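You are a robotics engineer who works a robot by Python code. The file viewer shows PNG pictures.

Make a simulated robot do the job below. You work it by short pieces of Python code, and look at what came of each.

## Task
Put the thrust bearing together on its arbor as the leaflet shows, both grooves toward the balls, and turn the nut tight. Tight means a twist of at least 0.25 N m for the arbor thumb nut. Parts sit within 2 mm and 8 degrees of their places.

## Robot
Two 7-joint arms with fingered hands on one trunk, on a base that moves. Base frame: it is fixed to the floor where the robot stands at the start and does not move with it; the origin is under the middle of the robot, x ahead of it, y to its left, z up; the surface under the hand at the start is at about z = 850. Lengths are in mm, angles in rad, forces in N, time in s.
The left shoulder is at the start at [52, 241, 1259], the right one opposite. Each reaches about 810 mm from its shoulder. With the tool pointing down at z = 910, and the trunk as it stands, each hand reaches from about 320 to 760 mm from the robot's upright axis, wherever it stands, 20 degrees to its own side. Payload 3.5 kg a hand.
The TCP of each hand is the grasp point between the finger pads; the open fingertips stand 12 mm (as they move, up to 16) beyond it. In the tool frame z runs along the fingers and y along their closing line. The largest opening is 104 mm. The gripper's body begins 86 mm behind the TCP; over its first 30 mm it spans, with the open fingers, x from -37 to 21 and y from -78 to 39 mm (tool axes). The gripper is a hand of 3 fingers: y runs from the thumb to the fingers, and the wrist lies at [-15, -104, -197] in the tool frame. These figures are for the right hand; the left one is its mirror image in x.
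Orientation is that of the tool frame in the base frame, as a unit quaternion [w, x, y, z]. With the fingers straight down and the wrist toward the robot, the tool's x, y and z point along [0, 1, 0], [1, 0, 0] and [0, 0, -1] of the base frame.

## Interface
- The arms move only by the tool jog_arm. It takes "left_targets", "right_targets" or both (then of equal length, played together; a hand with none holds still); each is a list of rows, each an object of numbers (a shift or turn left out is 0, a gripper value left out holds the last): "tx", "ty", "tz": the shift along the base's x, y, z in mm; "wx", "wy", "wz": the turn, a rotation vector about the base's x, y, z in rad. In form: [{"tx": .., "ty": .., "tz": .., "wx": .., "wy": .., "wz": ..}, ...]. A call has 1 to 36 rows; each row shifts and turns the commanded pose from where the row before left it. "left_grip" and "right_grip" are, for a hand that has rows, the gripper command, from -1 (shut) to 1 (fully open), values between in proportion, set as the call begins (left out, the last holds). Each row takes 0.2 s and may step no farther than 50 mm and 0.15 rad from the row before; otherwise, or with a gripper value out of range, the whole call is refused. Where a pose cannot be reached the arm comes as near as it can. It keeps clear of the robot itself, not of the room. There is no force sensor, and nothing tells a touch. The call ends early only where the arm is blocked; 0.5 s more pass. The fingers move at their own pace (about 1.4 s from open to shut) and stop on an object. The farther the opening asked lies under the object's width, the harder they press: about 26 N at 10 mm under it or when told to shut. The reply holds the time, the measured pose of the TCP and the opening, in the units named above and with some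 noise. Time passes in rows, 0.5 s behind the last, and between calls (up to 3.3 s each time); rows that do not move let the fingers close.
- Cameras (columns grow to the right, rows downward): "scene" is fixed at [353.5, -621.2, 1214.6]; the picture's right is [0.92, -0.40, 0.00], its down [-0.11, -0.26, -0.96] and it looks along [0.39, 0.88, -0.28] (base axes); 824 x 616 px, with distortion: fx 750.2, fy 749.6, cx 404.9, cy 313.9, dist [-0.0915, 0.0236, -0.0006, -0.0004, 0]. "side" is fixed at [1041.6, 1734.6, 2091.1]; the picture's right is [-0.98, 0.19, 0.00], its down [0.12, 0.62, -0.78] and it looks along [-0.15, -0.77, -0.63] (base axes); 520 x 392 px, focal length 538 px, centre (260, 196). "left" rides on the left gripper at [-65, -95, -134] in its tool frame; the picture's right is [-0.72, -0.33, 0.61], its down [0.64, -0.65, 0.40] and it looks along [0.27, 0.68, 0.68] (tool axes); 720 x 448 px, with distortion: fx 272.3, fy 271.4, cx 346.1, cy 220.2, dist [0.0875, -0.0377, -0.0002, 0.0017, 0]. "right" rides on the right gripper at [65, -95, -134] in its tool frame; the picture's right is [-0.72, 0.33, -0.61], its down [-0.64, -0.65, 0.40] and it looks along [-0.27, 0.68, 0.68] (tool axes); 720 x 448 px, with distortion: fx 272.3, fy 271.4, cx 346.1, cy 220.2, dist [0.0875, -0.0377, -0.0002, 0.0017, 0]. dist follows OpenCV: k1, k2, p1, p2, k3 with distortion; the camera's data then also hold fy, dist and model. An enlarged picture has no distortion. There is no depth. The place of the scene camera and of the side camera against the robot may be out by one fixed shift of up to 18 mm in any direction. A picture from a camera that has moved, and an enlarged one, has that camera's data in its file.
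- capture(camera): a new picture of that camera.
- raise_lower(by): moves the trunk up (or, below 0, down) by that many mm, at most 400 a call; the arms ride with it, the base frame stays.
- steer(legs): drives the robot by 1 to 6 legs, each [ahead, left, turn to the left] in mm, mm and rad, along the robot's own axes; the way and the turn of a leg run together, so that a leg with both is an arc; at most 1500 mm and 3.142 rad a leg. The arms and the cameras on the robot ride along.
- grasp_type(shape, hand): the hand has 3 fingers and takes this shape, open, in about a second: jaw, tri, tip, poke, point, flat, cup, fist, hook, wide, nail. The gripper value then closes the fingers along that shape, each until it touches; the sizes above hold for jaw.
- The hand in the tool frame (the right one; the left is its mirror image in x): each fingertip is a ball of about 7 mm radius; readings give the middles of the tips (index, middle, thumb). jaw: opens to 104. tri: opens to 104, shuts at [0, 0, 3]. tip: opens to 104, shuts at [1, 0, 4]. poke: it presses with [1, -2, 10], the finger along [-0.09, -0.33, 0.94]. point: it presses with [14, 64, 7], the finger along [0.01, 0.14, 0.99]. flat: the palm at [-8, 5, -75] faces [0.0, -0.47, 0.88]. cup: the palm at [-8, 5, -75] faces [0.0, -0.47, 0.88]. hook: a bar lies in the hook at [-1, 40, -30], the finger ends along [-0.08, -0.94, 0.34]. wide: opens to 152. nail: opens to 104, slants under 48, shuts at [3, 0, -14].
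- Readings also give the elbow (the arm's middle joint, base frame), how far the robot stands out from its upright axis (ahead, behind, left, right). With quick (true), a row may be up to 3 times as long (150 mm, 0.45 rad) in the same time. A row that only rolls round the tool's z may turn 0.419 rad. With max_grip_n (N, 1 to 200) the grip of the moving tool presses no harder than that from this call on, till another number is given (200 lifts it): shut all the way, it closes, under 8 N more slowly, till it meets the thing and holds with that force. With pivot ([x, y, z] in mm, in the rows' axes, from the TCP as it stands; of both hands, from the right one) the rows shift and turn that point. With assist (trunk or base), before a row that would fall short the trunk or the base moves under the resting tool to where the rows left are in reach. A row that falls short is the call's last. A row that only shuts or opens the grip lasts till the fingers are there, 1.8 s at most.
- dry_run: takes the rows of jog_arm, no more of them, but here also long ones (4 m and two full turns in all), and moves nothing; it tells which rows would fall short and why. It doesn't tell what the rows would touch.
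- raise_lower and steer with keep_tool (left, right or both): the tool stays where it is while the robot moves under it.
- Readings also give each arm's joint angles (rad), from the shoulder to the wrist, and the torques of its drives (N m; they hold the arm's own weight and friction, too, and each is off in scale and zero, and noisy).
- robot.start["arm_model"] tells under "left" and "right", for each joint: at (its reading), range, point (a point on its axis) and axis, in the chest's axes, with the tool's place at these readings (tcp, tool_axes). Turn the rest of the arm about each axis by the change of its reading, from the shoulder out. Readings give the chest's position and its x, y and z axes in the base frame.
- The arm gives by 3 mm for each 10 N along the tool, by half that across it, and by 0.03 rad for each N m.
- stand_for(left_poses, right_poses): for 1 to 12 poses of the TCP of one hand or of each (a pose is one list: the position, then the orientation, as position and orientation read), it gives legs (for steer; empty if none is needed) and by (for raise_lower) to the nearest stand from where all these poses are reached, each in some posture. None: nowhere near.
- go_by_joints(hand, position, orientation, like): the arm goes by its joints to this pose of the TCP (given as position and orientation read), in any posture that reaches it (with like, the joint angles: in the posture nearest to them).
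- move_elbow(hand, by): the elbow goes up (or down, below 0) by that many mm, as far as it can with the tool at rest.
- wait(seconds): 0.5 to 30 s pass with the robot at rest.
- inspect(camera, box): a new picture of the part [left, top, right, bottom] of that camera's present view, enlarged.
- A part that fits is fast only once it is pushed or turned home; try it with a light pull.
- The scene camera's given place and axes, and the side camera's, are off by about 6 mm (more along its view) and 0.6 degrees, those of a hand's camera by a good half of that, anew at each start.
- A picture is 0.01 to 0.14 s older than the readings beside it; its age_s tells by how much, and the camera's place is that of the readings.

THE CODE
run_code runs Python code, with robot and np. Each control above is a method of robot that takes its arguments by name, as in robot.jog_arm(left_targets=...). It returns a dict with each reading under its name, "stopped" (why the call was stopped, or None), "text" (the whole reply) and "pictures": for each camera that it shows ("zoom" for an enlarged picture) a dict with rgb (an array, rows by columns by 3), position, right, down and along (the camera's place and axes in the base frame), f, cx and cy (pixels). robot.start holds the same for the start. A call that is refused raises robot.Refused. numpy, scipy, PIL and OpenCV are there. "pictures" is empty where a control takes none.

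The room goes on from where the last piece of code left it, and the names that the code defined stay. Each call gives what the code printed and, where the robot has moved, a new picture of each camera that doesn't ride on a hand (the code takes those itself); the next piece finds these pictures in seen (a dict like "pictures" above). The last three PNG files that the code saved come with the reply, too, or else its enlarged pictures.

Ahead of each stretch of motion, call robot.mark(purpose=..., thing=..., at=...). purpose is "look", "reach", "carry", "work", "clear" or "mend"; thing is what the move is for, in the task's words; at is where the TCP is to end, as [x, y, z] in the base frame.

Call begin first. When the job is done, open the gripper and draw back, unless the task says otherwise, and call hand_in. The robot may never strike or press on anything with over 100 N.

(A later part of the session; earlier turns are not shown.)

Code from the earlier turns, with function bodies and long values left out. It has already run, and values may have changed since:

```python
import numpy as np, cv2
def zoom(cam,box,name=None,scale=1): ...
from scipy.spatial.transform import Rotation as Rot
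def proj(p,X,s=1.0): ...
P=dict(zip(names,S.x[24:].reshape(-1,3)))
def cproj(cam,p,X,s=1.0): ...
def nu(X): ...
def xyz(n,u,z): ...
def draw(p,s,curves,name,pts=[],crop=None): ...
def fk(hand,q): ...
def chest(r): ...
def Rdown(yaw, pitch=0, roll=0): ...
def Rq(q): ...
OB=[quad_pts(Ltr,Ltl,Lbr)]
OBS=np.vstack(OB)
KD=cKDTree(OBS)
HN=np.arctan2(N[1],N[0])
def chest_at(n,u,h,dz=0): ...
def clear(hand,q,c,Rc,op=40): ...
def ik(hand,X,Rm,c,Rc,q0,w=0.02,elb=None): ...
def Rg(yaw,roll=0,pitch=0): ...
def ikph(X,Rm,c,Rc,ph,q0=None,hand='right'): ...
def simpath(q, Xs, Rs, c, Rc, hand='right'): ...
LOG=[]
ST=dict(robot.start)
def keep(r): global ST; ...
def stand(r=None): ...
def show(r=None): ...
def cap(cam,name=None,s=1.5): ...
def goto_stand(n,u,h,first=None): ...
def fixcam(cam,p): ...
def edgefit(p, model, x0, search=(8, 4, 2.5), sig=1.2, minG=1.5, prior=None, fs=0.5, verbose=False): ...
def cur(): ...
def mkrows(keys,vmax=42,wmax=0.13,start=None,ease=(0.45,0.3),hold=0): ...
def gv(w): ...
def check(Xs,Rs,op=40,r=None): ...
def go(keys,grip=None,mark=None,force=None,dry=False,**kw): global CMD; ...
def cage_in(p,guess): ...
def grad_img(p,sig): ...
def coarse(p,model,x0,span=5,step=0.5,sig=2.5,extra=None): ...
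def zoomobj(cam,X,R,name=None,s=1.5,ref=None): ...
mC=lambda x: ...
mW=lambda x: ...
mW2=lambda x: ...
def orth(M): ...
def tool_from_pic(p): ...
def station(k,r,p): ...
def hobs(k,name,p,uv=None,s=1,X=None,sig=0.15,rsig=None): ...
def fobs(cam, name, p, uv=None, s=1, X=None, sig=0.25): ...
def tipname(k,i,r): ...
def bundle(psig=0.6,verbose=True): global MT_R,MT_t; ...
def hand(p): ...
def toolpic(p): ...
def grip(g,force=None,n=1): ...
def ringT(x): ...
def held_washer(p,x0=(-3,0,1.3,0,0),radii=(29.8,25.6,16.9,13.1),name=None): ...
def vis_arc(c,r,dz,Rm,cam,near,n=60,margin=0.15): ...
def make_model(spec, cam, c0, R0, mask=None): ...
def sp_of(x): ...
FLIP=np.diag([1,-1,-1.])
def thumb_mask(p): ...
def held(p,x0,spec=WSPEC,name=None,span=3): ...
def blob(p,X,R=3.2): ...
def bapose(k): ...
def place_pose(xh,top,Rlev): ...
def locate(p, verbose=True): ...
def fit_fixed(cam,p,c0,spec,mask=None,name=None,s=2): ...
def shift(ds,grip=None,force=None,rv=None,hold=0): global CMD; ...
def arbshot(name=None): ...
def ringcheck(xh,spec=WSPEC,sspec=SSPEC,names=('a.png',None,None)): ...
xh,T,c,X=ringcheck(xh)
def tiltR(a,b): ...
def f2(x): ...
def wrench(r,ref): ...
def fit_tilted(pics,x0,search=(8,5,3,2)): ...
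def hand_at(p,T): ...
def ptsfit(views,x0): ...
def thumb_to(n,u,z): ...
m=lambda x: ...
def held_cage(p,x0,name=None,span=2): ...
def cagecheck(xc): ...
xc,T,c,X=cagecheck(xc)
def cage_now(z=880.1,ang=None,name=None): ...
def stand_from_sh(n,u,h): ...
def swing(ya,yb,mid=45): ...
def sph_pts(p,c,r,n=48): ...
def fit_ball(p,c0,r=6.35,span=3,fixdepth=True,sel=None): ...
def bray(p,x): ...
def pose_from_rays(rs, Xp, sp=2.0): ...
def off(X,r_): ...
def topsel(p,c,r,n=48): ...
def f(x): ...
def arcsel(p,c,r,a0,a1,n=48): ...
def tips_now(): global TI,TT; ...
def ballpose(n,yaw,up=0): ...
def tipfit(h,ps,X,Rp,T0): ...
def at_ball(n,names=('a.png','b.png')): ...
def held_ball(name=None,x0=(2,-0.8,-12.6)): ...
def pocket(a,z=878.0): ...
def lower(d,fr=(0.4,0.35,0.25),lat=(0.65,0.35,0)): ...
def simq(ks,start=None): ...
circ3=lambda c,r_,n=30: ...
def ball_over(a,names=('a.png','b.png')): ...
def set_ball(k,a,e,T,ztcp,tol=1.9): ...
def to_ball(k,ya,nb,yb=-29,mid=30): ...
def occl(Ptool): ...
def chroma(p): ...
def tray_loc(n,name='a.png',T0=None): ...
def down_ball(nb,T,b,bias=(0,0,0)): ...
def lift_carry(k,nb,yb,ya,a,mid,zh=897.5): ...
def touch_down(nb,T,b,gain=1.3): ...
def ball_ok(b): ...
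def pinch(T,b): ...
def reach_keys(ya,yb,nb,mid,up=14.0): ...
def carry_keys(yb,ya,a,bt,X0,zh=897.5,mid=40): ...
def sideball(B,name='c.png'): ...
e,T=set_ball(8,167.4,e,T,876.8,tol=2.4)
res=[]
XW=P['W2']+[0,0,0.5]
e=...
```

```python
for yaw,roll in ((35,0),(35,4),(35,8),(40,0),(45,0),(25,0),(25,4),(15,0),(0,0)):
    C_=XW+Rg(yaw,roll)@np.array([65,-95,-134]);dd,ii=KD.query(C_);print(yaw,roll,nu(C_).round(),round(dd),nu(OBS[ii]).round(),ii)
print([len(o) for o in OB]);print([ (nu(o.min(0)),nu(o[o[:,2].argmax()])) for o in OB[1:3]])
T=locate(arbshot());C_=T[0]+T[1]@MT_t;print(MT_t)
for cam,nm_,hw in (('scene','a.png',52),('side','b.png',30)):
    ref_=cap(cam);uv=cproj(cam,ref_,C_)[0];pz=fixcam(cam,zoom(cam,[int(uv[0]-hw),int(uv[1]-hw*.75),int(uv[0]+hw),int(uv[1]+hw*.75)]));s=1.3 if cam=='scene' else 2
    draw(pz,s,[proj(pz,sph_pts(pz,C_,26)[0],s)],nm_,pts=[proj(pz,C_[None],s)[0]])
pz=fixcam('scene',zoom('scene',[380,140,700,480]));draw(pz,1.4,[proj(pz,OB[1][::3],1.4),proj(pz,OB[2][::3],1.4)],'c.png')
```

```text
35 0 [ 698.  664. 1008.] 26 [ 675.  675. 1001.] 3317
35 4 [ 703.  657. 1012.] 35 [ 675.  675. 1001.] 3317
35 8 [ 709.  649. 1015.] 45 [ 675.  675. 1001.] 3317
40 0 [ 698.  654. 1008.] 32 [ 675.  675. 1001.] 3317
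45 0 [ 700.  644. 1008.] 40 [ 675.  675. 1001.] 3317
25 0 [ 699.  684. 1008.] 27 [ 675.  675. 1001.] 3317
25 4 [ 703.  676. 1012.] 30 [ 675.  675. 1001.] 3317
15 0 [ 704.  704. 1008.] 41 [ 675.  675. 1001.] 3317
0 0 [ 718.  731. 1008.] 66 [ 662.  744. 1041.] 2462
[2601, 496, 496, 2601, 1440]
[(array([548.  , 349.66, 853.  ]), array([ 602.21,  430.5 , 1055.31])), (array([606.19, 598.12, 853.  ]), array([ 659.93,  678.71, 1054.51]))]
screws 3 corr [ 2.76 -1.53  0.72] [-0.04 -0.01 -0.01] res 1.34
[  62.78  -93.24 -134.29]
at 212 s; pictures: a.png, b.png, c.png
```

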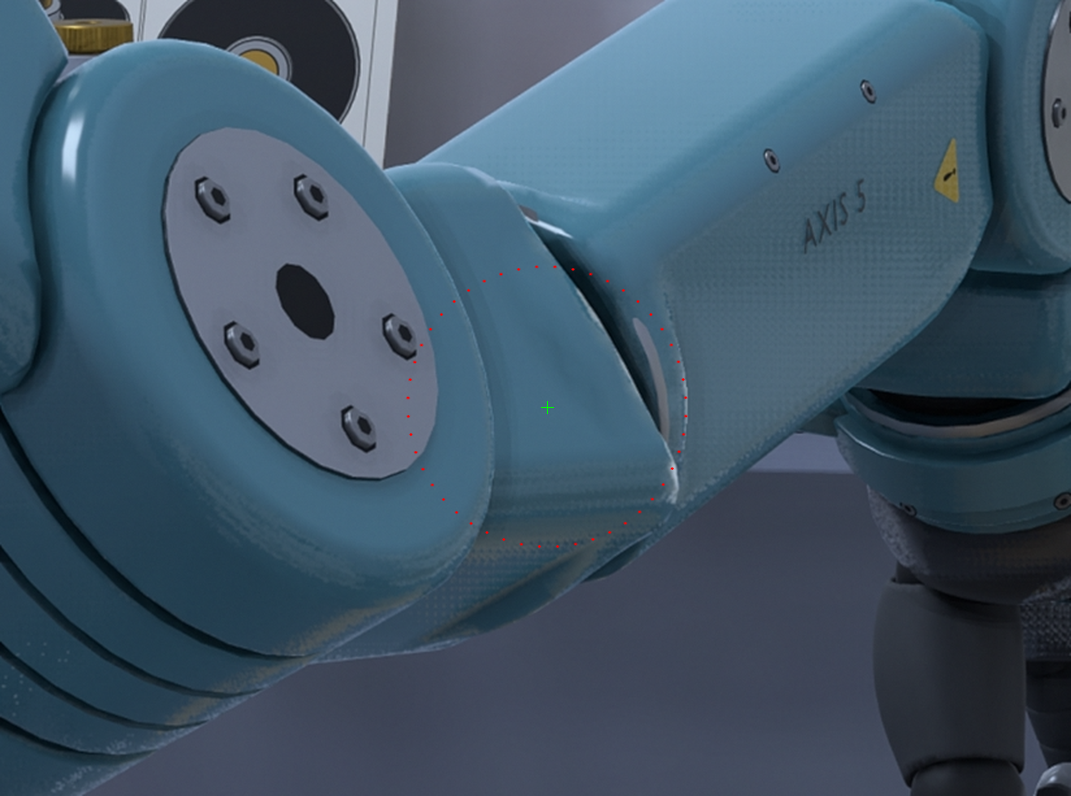

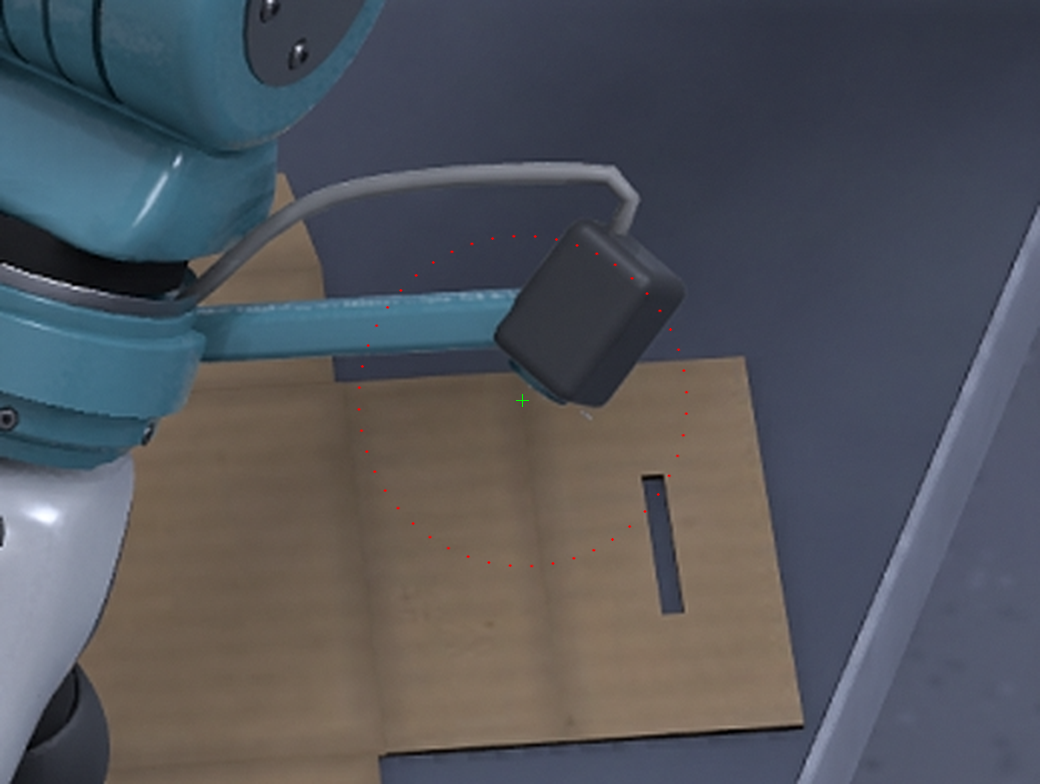

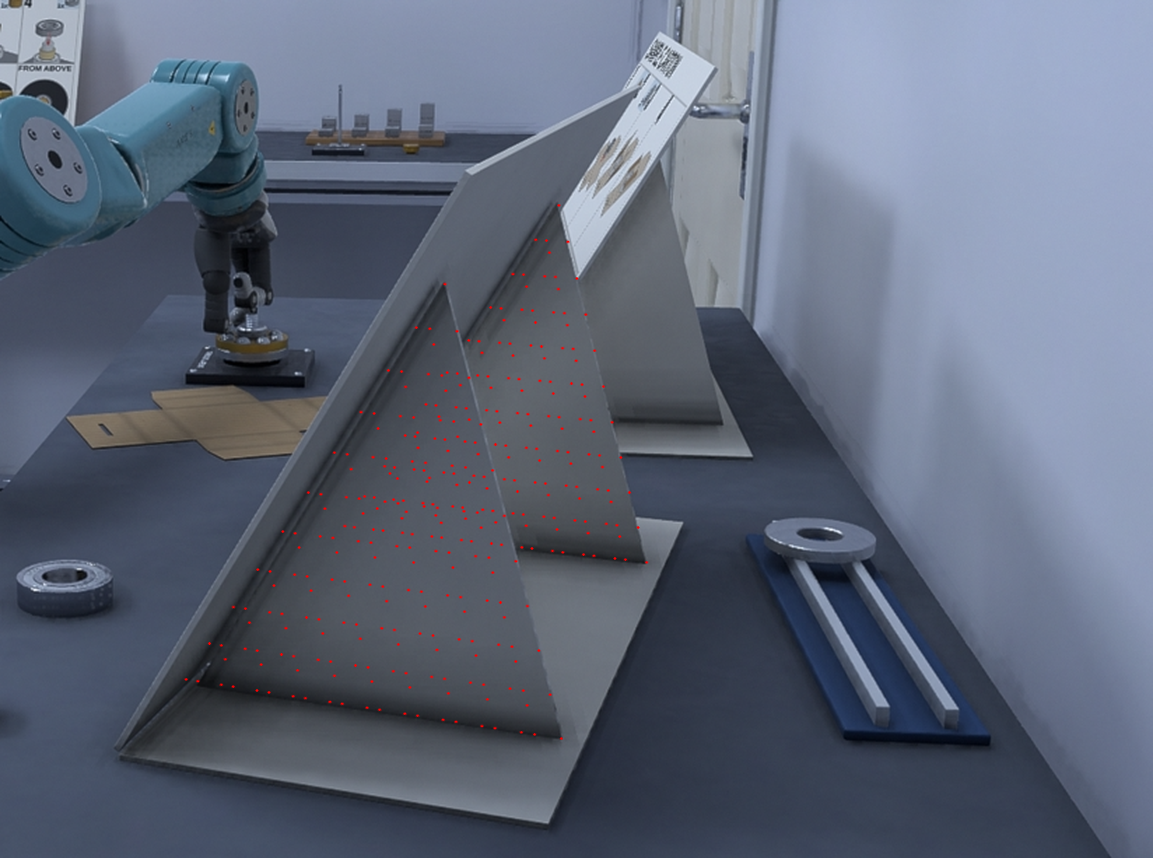

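```python
AL=MT_R[:,2]
def spheres(hand,q,c,Rc,op=40):
    p,Rt,pts,ax=fk(hand,q);sx=1 if hand=='right' else -1
    S=[];r=[]
    for a,b,rad in [(pts[1],pts[3],48),(pts[3],pts[5],45)]:
        for t in np.linspace(0,1,9): S.append(a+(b-a)*t);r.append(rad)
    S+=[pts[3],pts[5]];r+=[58,53]
    for v,rad in [([-15,-60,-148],46),([-10,-30,-115],34),([-5,5,-90],30),([-3,op-10,-60],24),([-3,op+6,-30],22),([0,-40,-70],20),([0,-op-5,-30],14),(MT_t-8*AL,14),([35,-85,-145],12),(MT_t-26*AL,14),(MT_t-41*AL,6)]:
        S.append(p+Rt@(np.array(v)*[sx,1,1]));r.append(rad)
    return c+np.array(S)@Rc.T,np.array(r)
def evalpath(keys,st,q0,verbose=False,vmax=36):
    c,Rc=chest_at(st[0],st[1],np.radians(st[2]));rows,Xs,Rs=mkrows(keys[1:],start=keys[0],vmax=vmax*0.6,wmax=0.08);o=simpath(q0,Xs,Rs,c,Rc)
    if verbose:
        for X,a in zip(Xs,o): print(nu(X).round(),a[0],round(a[1],1),round(a[2]),a[3],round(a[4]),a[5].round())
    k=int(np.argmin([a[2] for a in o]));return round(o[k][2]),int(o[k][3]),k,len(o),round(min(a[4] for a in o)),round(max(a[1] for a in o),1),o[-1][0],round(o[-1][2]),int(o[-1][3])
RW=Rg(35,4);XgW=P['W2']-RW@np.array([-1.3,0,0.2])
def w2keys(ud=600,yd=58): return [(xyz(790,ud,1160),Rg(yd-3,2)),(xyz(812,ud-5,1080),Rg(yd,4)),(xyz(815,ud,980),Rg(yd,4)),(xyz(815,ud+28,925),Rg(0.5*(yd+35),4)),(XgW+[0,0,24],RW),(XgW,RW)]
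for st in [(140,400,50),(145,400,60),(150,380,65),(150,360,70),(150,420,62)]:
  c,Rc=chest_at(st[0],st[1],np.radians(st[2]))
  for ud,yd in ((580,56),(610,60),(640,66)):
    ks=w2keys(ud,yd)
    for ph in (105,120):
        q0,e,d=ikph(*ks[0],c,Rc,ph,q0=np.array([2.1,1.1,-1.87,1.62,1.47,-1.09,0.52]));print(st,ud,yd,ph,q0,evalpath(ks,st,q0))
```

```text
(140, 400, 50) 580 56 105 [ 2.41  1.06 -2.29  1.6   1.68 -0.92  0.44] (13, 14, 18, 19, 13, np.float64(0.0), array([ 1.63,  0.63, -2.29,  1.12,  1.14, -0.45,  1.3 ]), 13, 14)
(140, 400, 50) 580 56 120 [ 2.58  0.96 -2.57  1.6   1.83 -0.78  0.41] (12, 14, 18, 19, 13, np.float64(0.0), array([ 1.68,  0.59, -2.43,  1.12,  1.18, -0.39,  1.36]), 12, 14)
(140, 400, 50) 610 60 105 [ 2.3   0.99 -2.18  1.5   1.73 -0.92  0.35] (13, 14, 16, 17, 13, np.float64(0.0), array([ 1.63,  0.63, -2.28,  1.12,  1.14, -0.46,  1.29]), 13, 14)
(140, 400, 50) 610 60 120 [ 2.5   0.87 -2.54  1.5   1.97 -0.74  0.28] (12, 14, 16, 17, 13, np.float64(0.0), array([ 1.71,  0.55, -2.51,  1.12,  1.21, -0.35,  1.4 ]), 12, 14)
(140, 400, 50) 640 66 105 [ 2.2   0.91 -2.09  1.37  1.83 -0.91  0.18] (12, 14, 17, 18, 13, np.float64(0.0), array([ 1.65,  0.61, -2.35,  1.12,  1.16, -0.43,  1.32]), 12, 14)
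(140, 400, 50) 640 66 120 [ 2.38  0.81 -2.44  1.37  2.09 -0.76  0.09] (11, 14, 17, 18, 13, np.float64(0.0), array([ 1.72,  0.54, -2.54,  1.12,  1.22, -0.34,  1.42]), 11, 14)
(145, 400, 60) 580 56 105 [ 2.83  1.39 -2.57  1.78  1.52 -1.11  0.49] (14, 30, 15, 19, 13, np.float64(0.0), array([ 1.7 ,  0.95, -2.33,  1.38,  0.86, -0.51,  1.54]), 18, 29)
(145, 400, 60) 580 56 120 [ 2.83  1.38 -2.57  1.78  1.52 -1.11  0.49] (14, 30, 15, 19, 13, np.float64(0.0), array([ 1.7 ,  0.95, -2.33,  1.38,  0.86, -0.51,  1.54]), 18, 29)
(145, 400, 60) 610 60 105 [ 2.73  1.26 -2.57  1.69  1.64 -0.98  0.41] (15, 30, 13, 17, 13, np.float64(0.0), array([ 1.7 ,  0.95, -2.33,  1.38,  0.86, -0.51,  1.54]), 18, 29)
(145, 400, 60) 610 60 120 [ 2.73  1.25 -2.57  1.69  1.64 -0.98  0.41] (15, 30, 13, 17, 13, np.float64(0.0), array([ 1.7 ,  0.95, -2.33,  1.38,  0.86, -0.51,  1.54]), 18, 29)
(145, 400, 60) 640 66 105 [ 2.61  1.15 -2.52  1.58  1.79 -0.9   0.26] (13, 30, 14, 18, 13, np.float64(0.0), array([ 1.71,  0.94, -2.36,  1.38,  0.86, -0.5 ,  1.56]), 18, 29)
(145, 400, 60) 640 66 120 [ 2.64  1.13 -2.57  1.58  1.82 -0.87  0.25] (13, 30, 14, 18, 13, np.float64(0.0), array([ 1.71,  0.94, -2.36,  1.38,  0.86, -0.5 ,  1.56]), 18, 29)
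(150, 380, 65) 580 56 105 [ 2.96  1.54 -2.57  1.82  1.4  -1.27  0.5 ] (14, 30, 15, 19, 13, np.float64(0.0), array([ 1.73,  1.03, -2.38,  1.43,  0.81, -0.53,  1.61]), 18, 29)
(150, 380, 65) 580 56 120 [ 2.95  1.54 -2.57  1.82  1.41 -1.27  0.5 ] (14, 30, 15, 19, 13, np.float64(0.0), array([ 1.73,  1.03, -2.38,  1.43,  0.81, -0.53,  1.61]), 18, 29)
(150, 380, 65) 610 60 105 [ 2.83  1.4  -2.57  1.74  1.52 -1.11  0.46] (15, 30, 13, 17, 13, np.float64(0.0), array([ 1.72,  1.04, -2.35,  1.43,  0.81, -0.54,  1.6 ]), 18, 29)
(150, 380, 65) 610 60 120 [ 2.83  1.39 -2.57  1.74  1.52 -1.11  0.46] (15, 30, 13, 17, 13, np.float64(0.0), array([ 1.72,  1.04, -2.35,  1.43,  0.81, -0.54,  1.6 ]), 18, 29)
(150, 380, 65) 640 66 105 [ 2.73  1.27 -2.57  1.63  1.69 -0.98  0.32] (13, 30, 14, 18, 13, np.float64(0.0), array([ 1.72,  1.04, -2.36,  1.43,  0.81, -0.54,  1.6 ]), 18, 29)
(150, 380, 65) 640 66 120 [ 2.73  1.26 -2.57  1.63  1.69 -0.98  0.32] (13, 30, 14, 18, 13, np.float64(0.0), array([ 1.72,  1.04, -2.36,  1.43,  0.81, -0.54,  1.6 ]), 18, 29)
(150, 360, 70) 580 56 105 [ 0.45  1.96 -0.36  1.84  1.64 -0.91  0.54] (0, 7, 18, 19, 13, np.float64(0.0), array([ 0.57,  1.11, -0.69,  1.45,  0.67, -0.91,  1.03]), 0, 7)
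(150, 360, 70) 580 56 120 [ 0.3   2.14 -0.39  1.84  1.83 -0.7   0.49] (-15, 7, 18, 19, 13, np.float64(0.0), array([ 0.47,  1.04, -0.51,  1.45,  0.63, -0.96,  0.95]), -15, 7)
(150, 360, 70) 610 60 105 [ 2.95  1.54 -2.57  1.76  1.41 -1.26  0.45] (15, 30, 13, 17, 13, np.float64(0.0), array([ 1.75,  1.12, -2.4 ,  1.45,  0.79, -0.54,  1.64]), 18, 29)
(150, 360, 70) 610 60 120 [ 2.95  1.54 -2.57  1.76  1.41 -1.26  0.45] (15, 30, 13, 17, 13, np.float64(0.0), array([ 1.75,  1.12, -2.4 ,  1.45,  0.79, -0.54,  1.64]), 18, 29)
(150, 360, 70) 640 66 105 [ 2.82  1.4  -2.57  1.65  1.57 -1.1   0.34] (13, 30, 14, 18, 13, np.float64(0.0), array([ 1.74,  1.13, -2.38,  1.45,  0.79, -0.55,  1.63]), 18, 29)
(150, 360, 70) 640 66 120 [ 2.82  1.4  -2.57  1.65  1.58 -1.09  0.34] (13, 30, 14, 18, 13, np.float64(0.0), array([ 1.74,  1.13, -2.38,  1.45,  0.79, -0.55,  1.63]), 18, 29)
(150, 420, 62) 580 56 105 [ 0.31  1.94 -0.2   1.86  1.69 -0.89  0.46] (-31, 7, 18, 19, 13, np.float64(0.0), array([ 0.5 ,  0.98, -0.53,  1.5 ,  0.62, -0.98,  0.86]), -31, 7)
(150, 420, 62) 580 56 120 [ 0.2   2.14 -0.27  1.86  1.88 -0.68  0.39] (14, 30, 15, 19, 13, np.float64(0.0), array([-1.15,  2.37,  0.18,  1.5 ,  0.45, -0.32,  2.34]), 18, 29)
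(150, 420, 62) 610 60 105 [ 2.88  1.44 -2.57  1.78  1.52 -1.15  0.41] (15, 30, 13, 17, 13, np.float64(0.0), array([ 1.72,  1.08, -2.34,  1.5 ,  0.76, -0.54,  1.59]), 18, 29)
(150, 420, 62) 610 60 120 [ 2.87  1.44 -2.57  1.78  1.52 -1.15  0.41] (15, 30, 13, 17, 13, np.float64(0.0), array([ 1.72,  1.08, -2.34,  1.5 ,  0.76, -0.54,  1.59]), 18, 29)
(150, 420, 62) 640 66 105 [ 2.76  1.31 -2.57  1.68  1.68 -1.    0.28] (13, 30, 14, 18, 13, np.float64(0.0), array([ 1.71,  1.08, -2.33,  1.5 ,  0.76, -0.55,  1.58]), 18, 29)
(150, 420, 62) 640 66 120 [ 2.76  1.31 -2.57  1.68  1.68 -1.    0.28] (13, 30, 14, 18, 13, np.float64(0.0), array([ 1.71,  1.08, -2.33,  1.5 ,  0.76, -0.55,  1.58]), 18, 29)
at 212 s; pictures: none, as the robot has not moved
```

```python
def w2keys(): return [(xyz(790,600,1160),Rg(57,2)),(xyz(812,598,1080),Rg(60,4)),(xyz(817,600,975),Rg(60,4)),(xyz(817,612,925),Rg(52,4)),(xyz(816,645,901),Rg(40,4)),(XgW+[0,0,19],RW),(XgW,RW)]
for st in [(146,400,54),(146,400,57),(148,380,58),(148,420,55)]:
  c,Rc=chest_at(st[0],st[1],np.radians(st[2]));ks=w2keys()
  for ph in (88,96,104):
    q0,e,d=ikph(*ks[0],c,Rc,ph,q0=np.array([2.1,1.1,-1.87,1.62,1.47,-1.09,0.52]));print(st,ph,q0,evalpath(ks,st,q0))
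RS2=(146,400,57);c2,Rc2=chest_at(RS2[0],RS2[1],np.radians(RS2[2]));qW,e,d=ikph(*ks[0],c2,Rc2,96,q0=np.array([2.1,1.1,-1.87,1.62,1.47,-1.09,0.52]))
evalpath(ks,RS2,qW,True)
c,Rc=chest(ST);qa,_=ik('right',cur()[0]+[0,0,40],cur()[1],c,Rc,np.array(ST['right_joint angles']),w=0.5)
for t in np.linspace(0,1,9):
    q=qa+(qW-qa)*t;a,b_,z=clear('right',q,c,Rc,55);print(nu(c+Rc@fk('right',q)[0]).round(),round(a.min()),a.argmin(),round(z.min()))
```

```text
(146, 400, 54) 88 [ 2.06  1.22 -1.77  1.63  1.51 -1.13  0.4 ] (16, 30, 15, 18, 12, np.float64(0.0), array([ 1.44,  0.85, -1.88,  1.25,  0.91, -0.65,  1.23]), 18, 29)
(146, 400, 54) 96 [ 2.31  1.18 -2.1   1.63  1.61 -1.02  0.4 ] (16, 30, 15, 18, 12, np.float64(0.0), array([ 1.57,  0.81, -2.13,  1.25,  0.96, -0.56,  1.34]), 18, 29)
(146, 400, 54) 104 [ 2.5   1.12 -2.37  1.63  1.7  -0.92  0.39] (16, 30, 15, 18, 12, np.float64(0.0), array([ 1.65,  0.77, -2.29,  1.25,  0.98, -0.49,  1.43]), 18, 29)
(146, 400, 57) 88 [ 2.19  1.3  -1.9   1.68  1.52 -1.13  0.41] (16, 30, 15, 18, 12, np.float64(0.0), array([ 1.5 ,  0.93, -2.  ,  1.32,  0.89, -0.61,  1.33]), 18, 29)
(146, 400, 57) 96 [ 2.49  1.25 -2.28  1.68  1.61 -1.02  0.41] (16, 30, 15, 18, 12, np.float64(0.0), array([ 1.63,  0.88, -2.23,  1.32,  0.91, -0.53,  1.45]), 18, 29)
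(146, 400, 57) 104 [ 2.68  1.18 -2.56  1.68  1.7  -0.92  0.4 ] (16, 30, 15, 18, 12, np.float64(0.0), array([ 1.68,  0.86, -2.31,  1.32,  0.92, -0.5 ,  1.49]), 18, 29)
(148, 380, 58) 88 [ 2.14  1.28 -1.85  1.65  1.5  -1.14  0.43] (16, 30, 15, 18, 12, np.float64(0.0), array([ 1.48,  0.9 , -1.96,  1.28,  0.9 , -0.63,  1.31]), 18, 29)
(148, 380, 58) 96 [ 2.43  1.23 -2.22  1.65  1.59 -1.03  0.44] (16, 30, 15, 18, 12, np.float64(0.0), array([ 1.61,  0.85, -2.2 ,  1.28,  0.94, -0.55,  1.43]), 18, 29)
(148, 380, 58) 104 [ 2.62  1.16 -2.49  1.65  1.68 -0.92  0.43] (16, 30, 15, 18, 12, np.float64(0.0), array([ 1.68,  0.82, -2.33,  1.28,  0.96, -0.5 ,  1.5 ]), 18, 29)
(148, 420, 55) 88 [ 2.19  1.3  -1.9   1.7   1.53 -1.13  0.39] (16, 30, 15, 18, 12, np.float64(0.0), array([ 1.5 ,  0.93, -1.99,  1.36,  0.87, -0.62,  1.33]), 18, 29)
(148, 420, 55) 96 [ 2.5   1.25 -2.28  1.7   1.62 -1.02  0.39] (16, 30, 15, 18, 12, np.float64(0.0), array([ 1.63,  0.89, -2.22,  1.36,  0.88, -0.54,  1.45]), 18, 29)
(148, 420, 55) 104 [ 2.69  1.18 -2.56  1.7   1.71 -0.91  0.38] (16, 30, 15, 18, 12, np.float64(0.0), array([ 1.67,  0.87, -2.29,  1.36,  0.89, -0.51,  1.49]), 18, 29)
[ 790.  600. 1160.] [ 2.49  1.25 -2.28  1.68  1.61 -1.02  0.41] 0.0 113 26 48 [ 660.  237. 1331.]
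[ 794.  600. 1150.] [ 2.47  1.26 -2.29  1.67  1.61 -1.    0.39] 0.0 110 26 44 [ 661.  237. 1328.]
[ 800.  599. 1134.] [ 2.43  1.27 -2.3   1.65  1.62 -0.95  0.35] 0.0 108 26 38 [ 662.  237. 1322.]
[ 806.  598. 1112.] [ 2.38  1.27 -2.31  1.62  1.64 -0.89  0.31] 0.0 109 26 32 [ 664.  238. 1316.]
[ 811.  598. 1091.] [ 2.33  1.27 -2.32  1.6   1.66 -0.82  0.26] 0.0 111 26 28 [ 666.  240. 1311.]
[ 813.  598. 1069.] [ 2.28  1.27 -2.34  1.59  1.66 -0.76  0.25] 0.0 100 27 26 [ 667.  243. 1306.]
[ 814.  599. 1047.] [ 2.23  1.26 -2.35  1.58  1.65 -0.69  0.25] 0.0 82 27 25 [ 669.  247. 1301.]
[ 815.  599. 1024.] [ 2.18  1.25 -2.37  1.57  1.65 -0.63  0.26] 0.0 66 27 24 [ 670.  252. 1297.]
[ 816.  599. 1002.] [ 2.12  1.23 -2.38  1.55  1.64 -0.56  0.26] 0.0 53 27 23 [ 672.  258. 1292.]
[817. 600. 979.] [ 2.06  1.21 -2.39  1.52  1.65 -0.49  0.26] 0.0 43 29 22 [ 674.  266. 1287.]
[817. 602. 956.] [ 2.    1.17 -2.42  1.51  1.56 -0.42  0.41] 0.0 35 29 19 [ 676.  277. 1283.]
[817. 608. 933.] [ 1.93  1.13 -2.42  1.49  1.4  -0.38  0.64] 0.0 32 30 18 [ 678.  292. 1277.]
[817. 616. 919.] [ 1.86  1.09 -2.38  1.48  1.22 -0.39  0.88] 0.0 32 30 15 [ 679.  304. 1270.]
[817. 629. 910.] [ 1.8   1.05 -2.32  1.45  1.08 -0.44  1.09] 0.0 29 30 13 [ 679.  319. 1262.]
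[816. 644. 901.] [ 1.74  0.99 -2.28  1.42  1.   -0.5   1.26] 0.0 24 30 12 [ 678.  337. 1255.]
[812. 666. 893.] [ 1.69  0.91 -2.24  1.37  0.95 -0.56  1.4 ] 0.0 16 30 13 [ 675.  362. 1247.]
[812. 667. 882.] [ 1.66  0.89 -2.23  1.34  0.93 -0.55  1.43] 0.0 20 29 13 [ 674.  366. 1240.]
[812. 667. 873.] [ 1.63  0.88 -2.23  1.32  0.91 -0.53  1.45] 0.0 18 29 13 [ 673.  369. 1236.]
[ 421. 1115.  919.] 186 24 76
[ 445. 1130.  989.] 210 24 151
[ 470. 1124. 1045.] 213 18 205
[ 500. 1100. 1088.] 216 24 248
[ 534. 1061. 1121.] 200 24 281
[ 566. 1009. 1147.] 178 24 306
[ 590.  952. 1162.] 157 24 322
[ 601.  897. 1167.] 140 24 326
[ 597.  852. 1161.] 129 24 319
at 212 s; pictures: none, as the robot has not moved
```

```python
RS2=(146,400,55);c2,Rc2=chest_at(RS2[0],RS2[1],np.radians(RS2[2]));ks=w2keys()
qW,e,d=ikph(*ks[0],c2,Rc2,91,q0=np.array([2.1,1.1,-1.87,1.62,1.47,-1.09,0.52]));print(qW,evalpath(ks,RS2,qW))
c,Rc=chest(ST);pW,RtW,_,_=fk('right',qW);Xup=c+Rc@pW;Rup=Rc@RtW;print(nu(Xup))
robot.mark(purpose='clear',thing='ball 8',at=[float(v) for v in cur()[0]+[0,0,45]])
shift([(0,0,8),(0,0,17),(0,0,20)])
robot.mark(purpose='reach',thing='upper grooved washer',at=[float(v) for v in XgW])
qx=Rot.from_matrix(Rup).as_quat()
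r=keep(robot.go_by_joints(hand='right',position=[float(v) for v in Xup],orientation=[float(qx[3]),*map(float,qx[:3])],like=[float(v) for v in qW]));show()
zoom('side',[200,273,260,323],'a.png',1.8);zoom('scene',[375,240,455,300],'b.png',1.2);
```

```text
[ 2.2   1.23 -1.94  1.64  1.55 -1.09  0.4 ] (16, 30, 15, 18, 12, np.float64(0.0), array([ 1.52,  0.86, -2.02,  1.28,  0.92, -0.6 ,  1.31]), 18, 29)
[ 592.8   875.41 1160.85]
t 212.9 tcp [ 419.21 1117.1   921.6 ] ypr [77.22  0.24 -0.08] w 20.0 elbow [ 334.  754. 1056.] q [ 0.84  0.23 -0.55  1.33  0.55 -1.24 -0.  ]
   stand [-65.59 730.54  50.07] chest z 1261.1 tilt 0.088 leaf 192 24 wall 421 tips [[2.8, 16.9, -14.1], [-8.0, -3.6, -48.4], [2.8, -18.3, -15.2]]
t 215.7 tcp [ 593.79  875.03 1160.  ] ypr [51.78 -1.04  1.68] w 20.0 elbow [ 437.  528. 1306.] q [ 2.1   1.24 -1.81  1.64  1.51 -1.13  0.41]
   stand [-65.64 730.63  50.07] chest z 1262.3 tilt 0.087 leaf 142 24 wall 241 tips [[2.8, 16.9, -14.1], [-8.0, -3.6, -48.4], [2.8, -18.3, -15.2]]
at 216 s; pictures: scene, side, a.png, b.png
```

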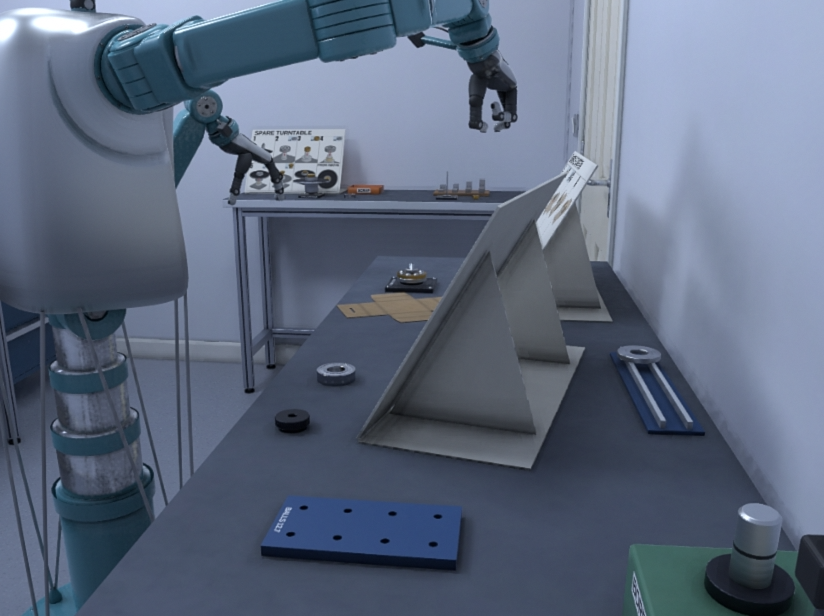

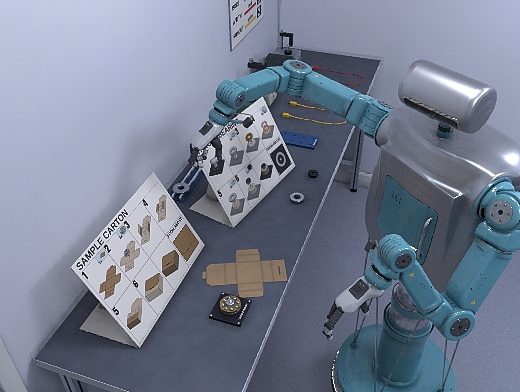

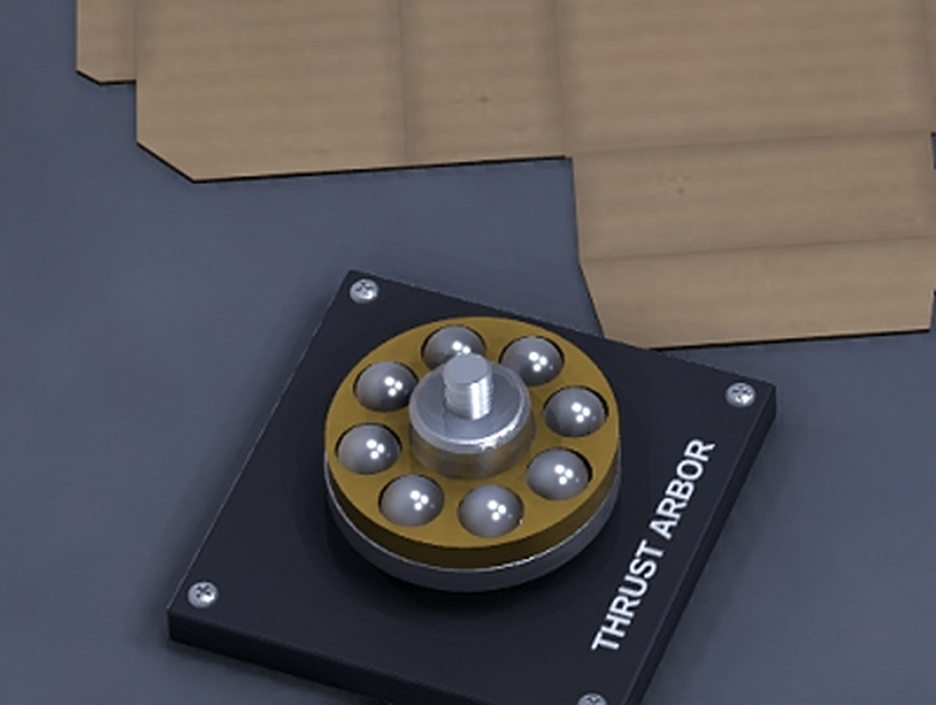

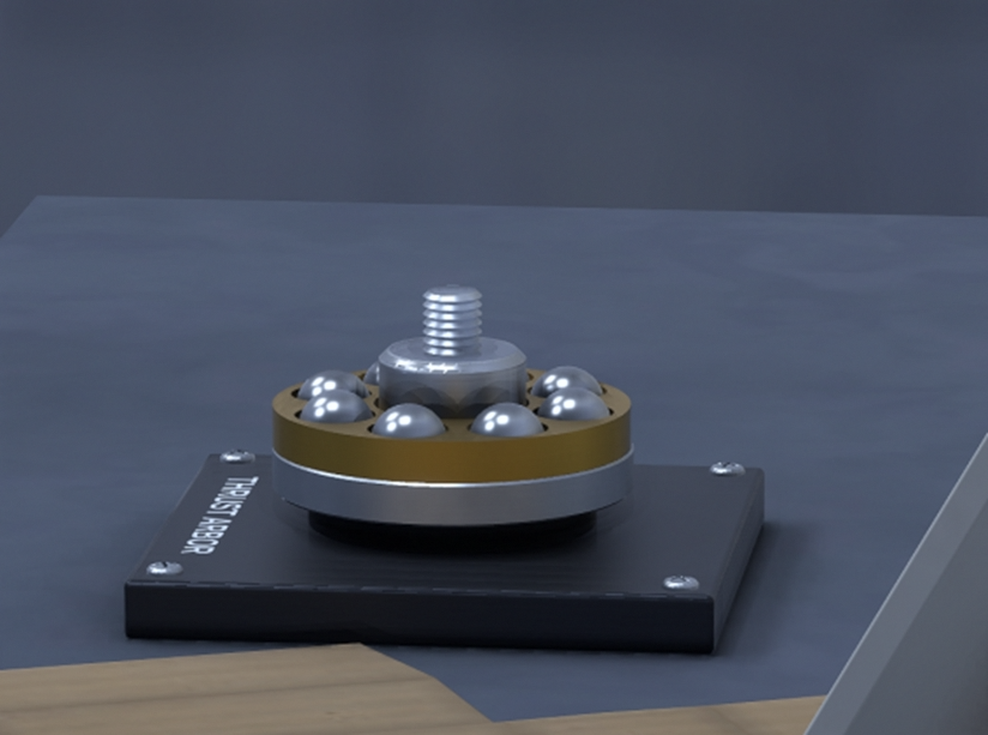

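```python
r=goto_stand(*RS2);show()
r=keep(robot.grasp_type(shape='jaw',hand='right'));show()
ks=w2keys();ks[-2]=(XgW+xyz(0,-6,20),RW)
go(ks[1:-1],dry=True,vmax=34)
cap('right','a.png');
```

```text
[[-133.74 -369.21    0.09]]
t 218.3 tcp [ 794.98  594.7  1160.9 ] ypr [56.58 -1.11  1.75] w 20.0 elbow [ 671.  234. 1307.] q [ 2.1   1.24 -1.81  1.64  1.51 -1.13  0.4 ]
   stand [154.44 396.48  54.83] chest z 1261.5 tilt 0.087 leaf 119 26 wall 41 tips [[2.8, 16.9, -14.1], [-8.0, -3.6, -48.4], [2.8, -18.3, -15.2]]
t 219.2 tcp [ 796.07  592.67 1160.8 ] ypr [56.58 -1.11  1.75] w 92.3 elbow [ 671.  234. 1307.] q [ 2.1   1.24 -1.81  1.64  1.51 -1.13  0.4 ]
   stand [149.01 397.78  54.6 ] chest z 1262.1 tilt 0.087 leaf 119 26 wall 41 tips [[4.6, 57.7, 2.6], [-10.7, 51.4, 3.6], [1.4, -58.2, 2.1]]
model: ik err 0.0 leaf [(119, 26), (114, 26), (110, 26), (112, 26), (86, 27), (61, 27), (44, 29), (34, 30), (32, 30), (26, 30), (21, 30), (18, 30)] wall 12 end q [ 1.49  0.91 -1.9   1.34  0.91 -0.69  1.25] elbow [ 674.  337. 1216.]
11 every row is in reach
right fingertips at the last pose, as now bent (base frame): [[1094.0, 164.0, 891.0], [1095.0, 147.0, 889.0], [977.0, 149.0, 892.0]]
at 220 s; pictures: scene, side, a.png
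```

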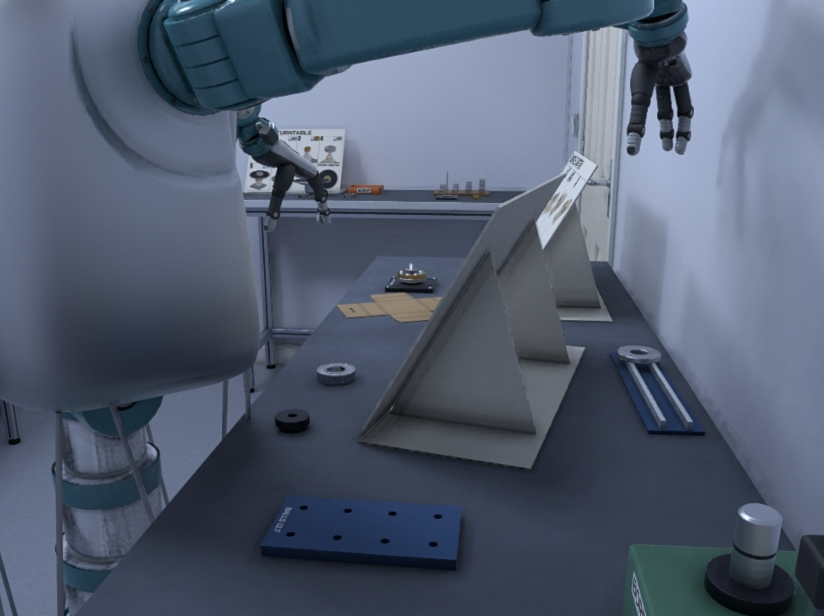

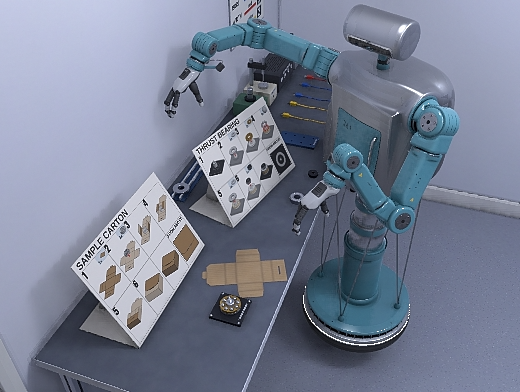

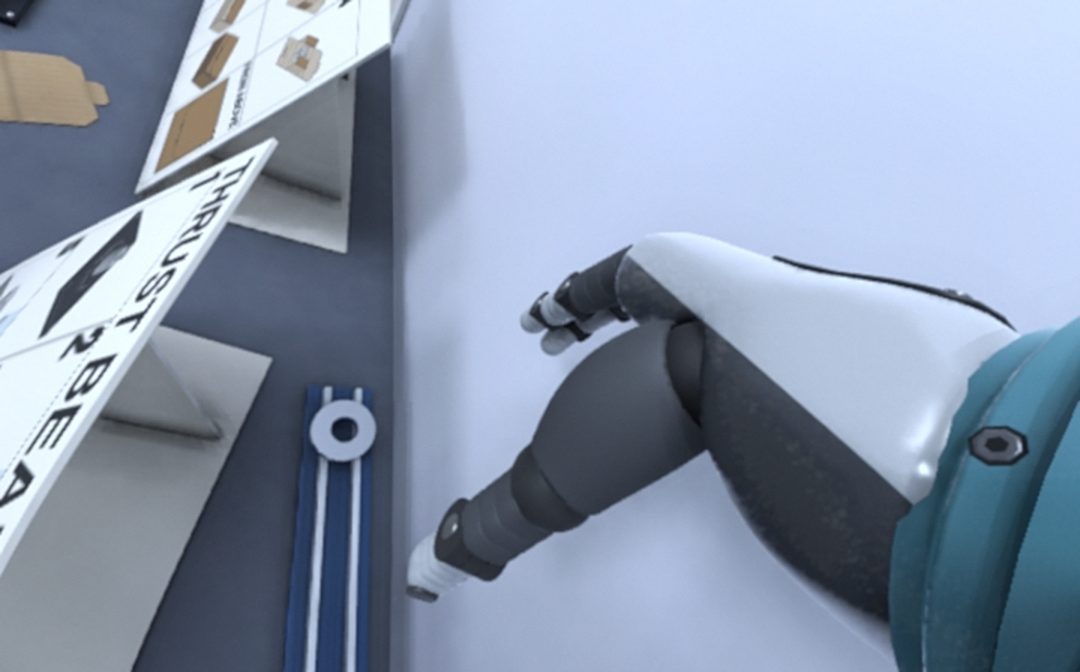

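```python
def w2loc(name='a.png',R_=42,span=5):
    r=cap('right');pz=zoomobj('right',P['W2'],R_,None,ref=r);h=hand(pz);Xp,Rp=tool_from_pic(pz)
    mm=make_model(W2SPEC,h['position'],P['W2'],np.eye(3),lambda X:(((X-Xp)@Rp)[:,:2]@np.array([-0.70,-0.71])<13.5+1e3*(Xp[2]>905)));m=lambda x:mm(x[:3],np.eye(3))
    x0=coarse(h,m,P['W2'],span=span);x,qq,E=edgefit(h,m,x0,minG=0.8,search=(5,3,2),prior=lambda y:[(y[2]-P['W2'][2])*0.5])
    if name: draw(h,1.5,[proj(h,m(x)[0],1.5)],name)
    T=(Xp+P['W2']-x[:3],Rp);print(qq,'corr',nu(P['W2']-x[:3]),'tcp',nu(T[0]),'ring in tool',Rp.T@(x[:3]-Xp));return T
W2SPEC=[(30.18,-0.5,(-1,.6)),(13.08,0,0),(12.52,-6.67,(-1,.5)),(30.18,-6.67,(1,.3)),(29.7,0,1),(12.52,-0.84,-1)]
T=w2loc(span=7)
```

```text
(0.38, 0.75) corr [-0.11  0.52  1.6 ] tcp [ 795.63  592.44 1162.36] ring in tool [ 15.8   70.91 289.94]
at 220 s; pictures: a.png
```

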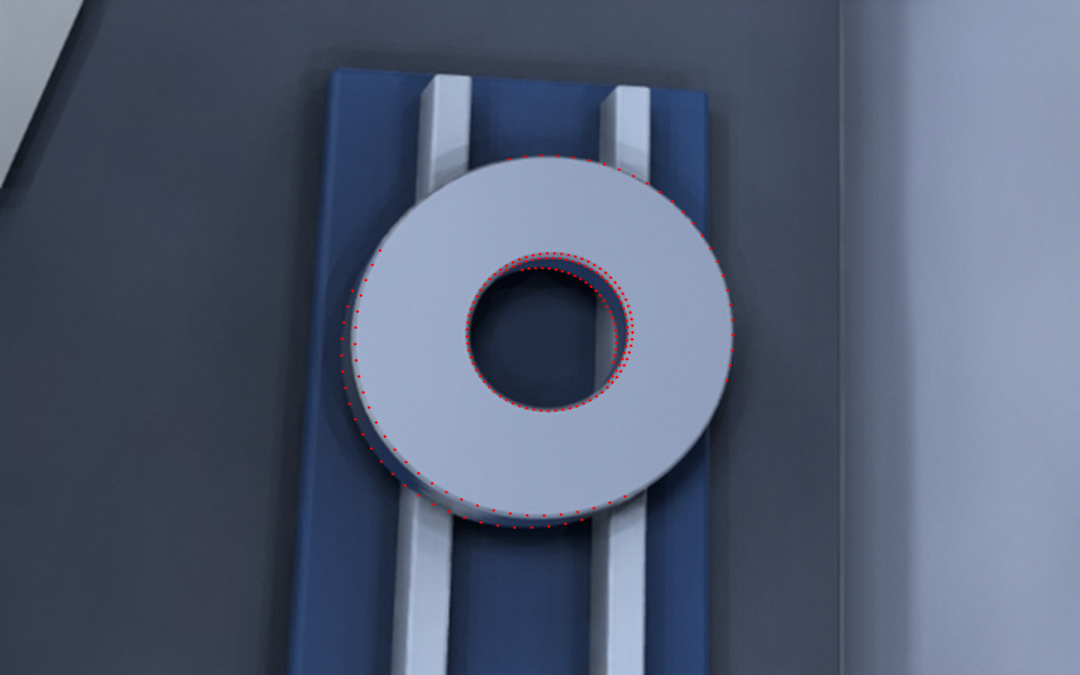

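```python
ks=w2keys();kk=ks[1:-2]+[(XgW+xyz(0,-6,21),RW)]
r=go(kk,start=T,grip=gv(78),force=200,vmax=34,ease=(0.45,0.25),mark=('reach','upper grooved washer',XgW))
T=w2loc()
zoom('scene',[480,120,760,400],'b.png',1.3);
```

```text
t 222.1 tcp [813.08 660.28 892.7 ] ypr [34.67 -2.05  3.5 ] w 78.8 elbow [ 672.  338. 1218.] q [ 1.49  0.9  -1.91  1.33  0.91 -0.68  1.26]
   stand [149.01 397.78  54.6 ] chest z 1262.1 tilt 0.087 leaf 19 30 wall 12 tips [[6.7, 46.2, 4.4], [-10.3, 45.6, 3.8], [-0.3, -46.7, 3.2]]
(0.33, 0.86) corr [0.19 0.74 0.15] tcp [813.62 660.1  892.71] ring in tool [ 3.54  2.35 19.98]
at 222 s; pictures: scene, side, a.png, b.png
```

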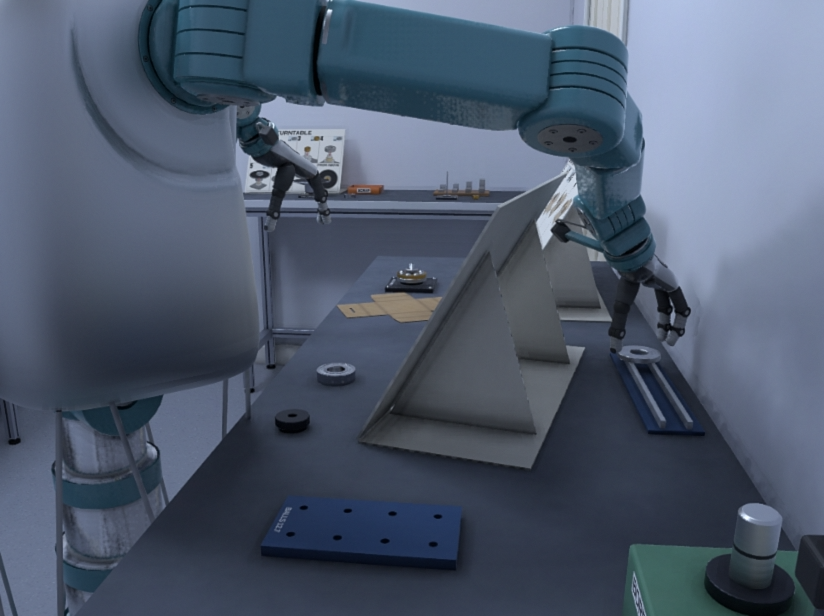

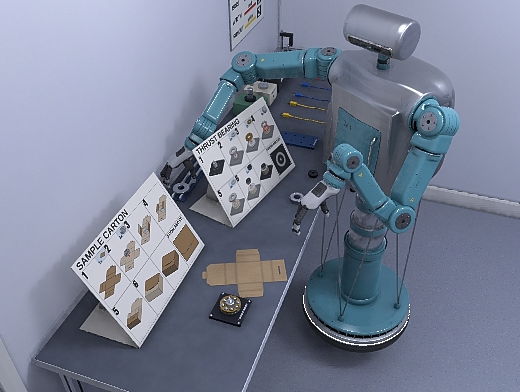

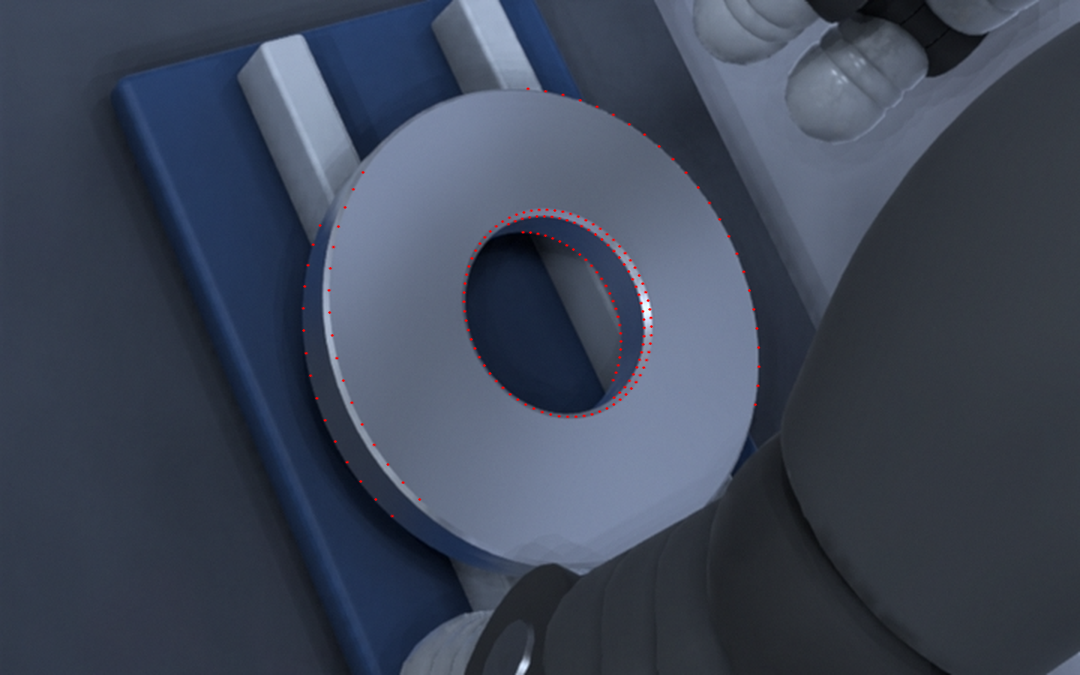

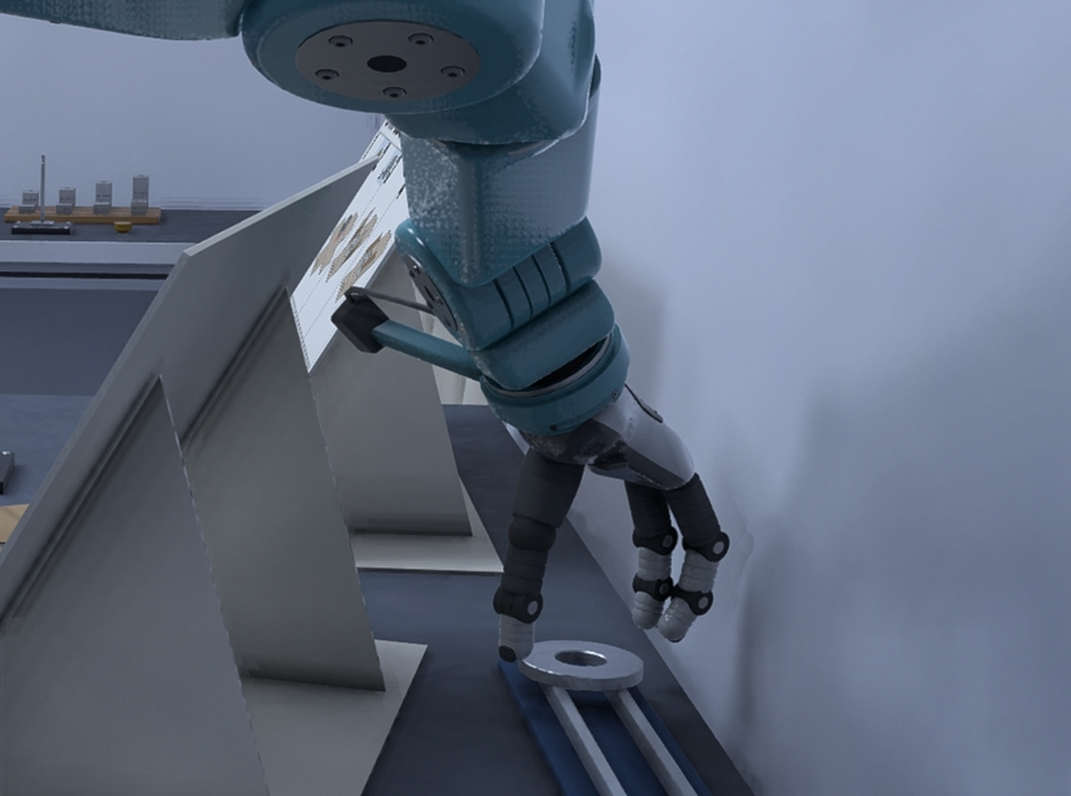

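```python
for i in (5,6,7,8,18,19,20,22): print(LOG[i]['right_fingertips'])
print(xc,xh)
d=T[1]@(np.array([3.54,2.35,19.98])-[-1.3,0,0.0]);print(d);ref=ST
r=shift([d*[.45,.45,.25],d*[.4,.4,.35],d*[.15,.15,.28],d*[0,0,.12]]);print(wrench(r,ref)[1])
x0=np.array([-1.3,0,0.2,0,0.0]);Rr=T[1].T@np.eye(3)@FLIP.T;nz=T[1].T@[0,0,-1];x0[3:]=[-nz[1],nz[0]]
ph=zoom('right',[250,220,430,332]);xw,qq=held(ph,x0,spec=W2SPEC,name='a.png');print(xw[:3],np.degrees(xw[3:]),qq,np.degrees(x0[3:]))
zoom('scene',[580,300,700,390],'b.png',1.3);
```

```text
[[6.4, 32.9, 3.7], [-11.8, 33.8, 3.5], [0.2, -35.1, 2.6]]
[[5.9, 32.0, 3.5], [-10.6, 33.0, 5.0], [0.2, -35.1, 2.6]]
[[5.9, 32.0, 3.5], [-10.6, 33.0, 5.0], [0.2, -35.1, 2.6]]
[[5.9, 32.0, 3.5], [-10.6, 33.0, 5.0], [0.2, -35.1, 2.6]]
[[6.4, 29.8, 3.7], [-11.2, 30.3, 4.3], [0.1, -37.4, 3.7]]
[[6.4, 29.8, 3.7], [-11.2, 30.3, 4.3], [0.1, -37.4, 3.7]]
[[4.8, 29.6, 4.8], [-11.2, 30.3, 4.3], [0.1, -37.4, 3.7]]
[[6.2, 29.9, 3.8], [-11.2, 30.3, 4.3], [2.1, -37.6, 2.8]]
[-2.37 -3.34 -0.29  0.01  0.01  2.78] [-4.04 -2.57 -3.3   0.03  0.05]
[  1.95   6.41 -19.58]
t 223.3 tcp [811.34 666.92 872.6 ] ypr [34.76 -2.06  3.5 ] w 78.8 elbow [ 669.  347. 1204.] q [ 1.44  0.86 -1.9   1.27  0.88 -0.65  1.29]
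   stand [149.01 397.78  54.6 ] chest z 1262.1 tilt 0.087 leaf 16 29 wall 16 tips [[6.7, 46.2, 4.4], [-10.3, 45.6, 3.8], [-0.3, -46.7, 3.2]]
[ 0.88  0.45 -0.61 -0.22  0.18  0.13 -0.06]
[-2.38  0.62 -1.08] [ 0.27 -3.9 ] (0.37, 0.89) [ 0.09 -4.1 ]
at 223 s; pictures: scene, side, a.png, b.png
```

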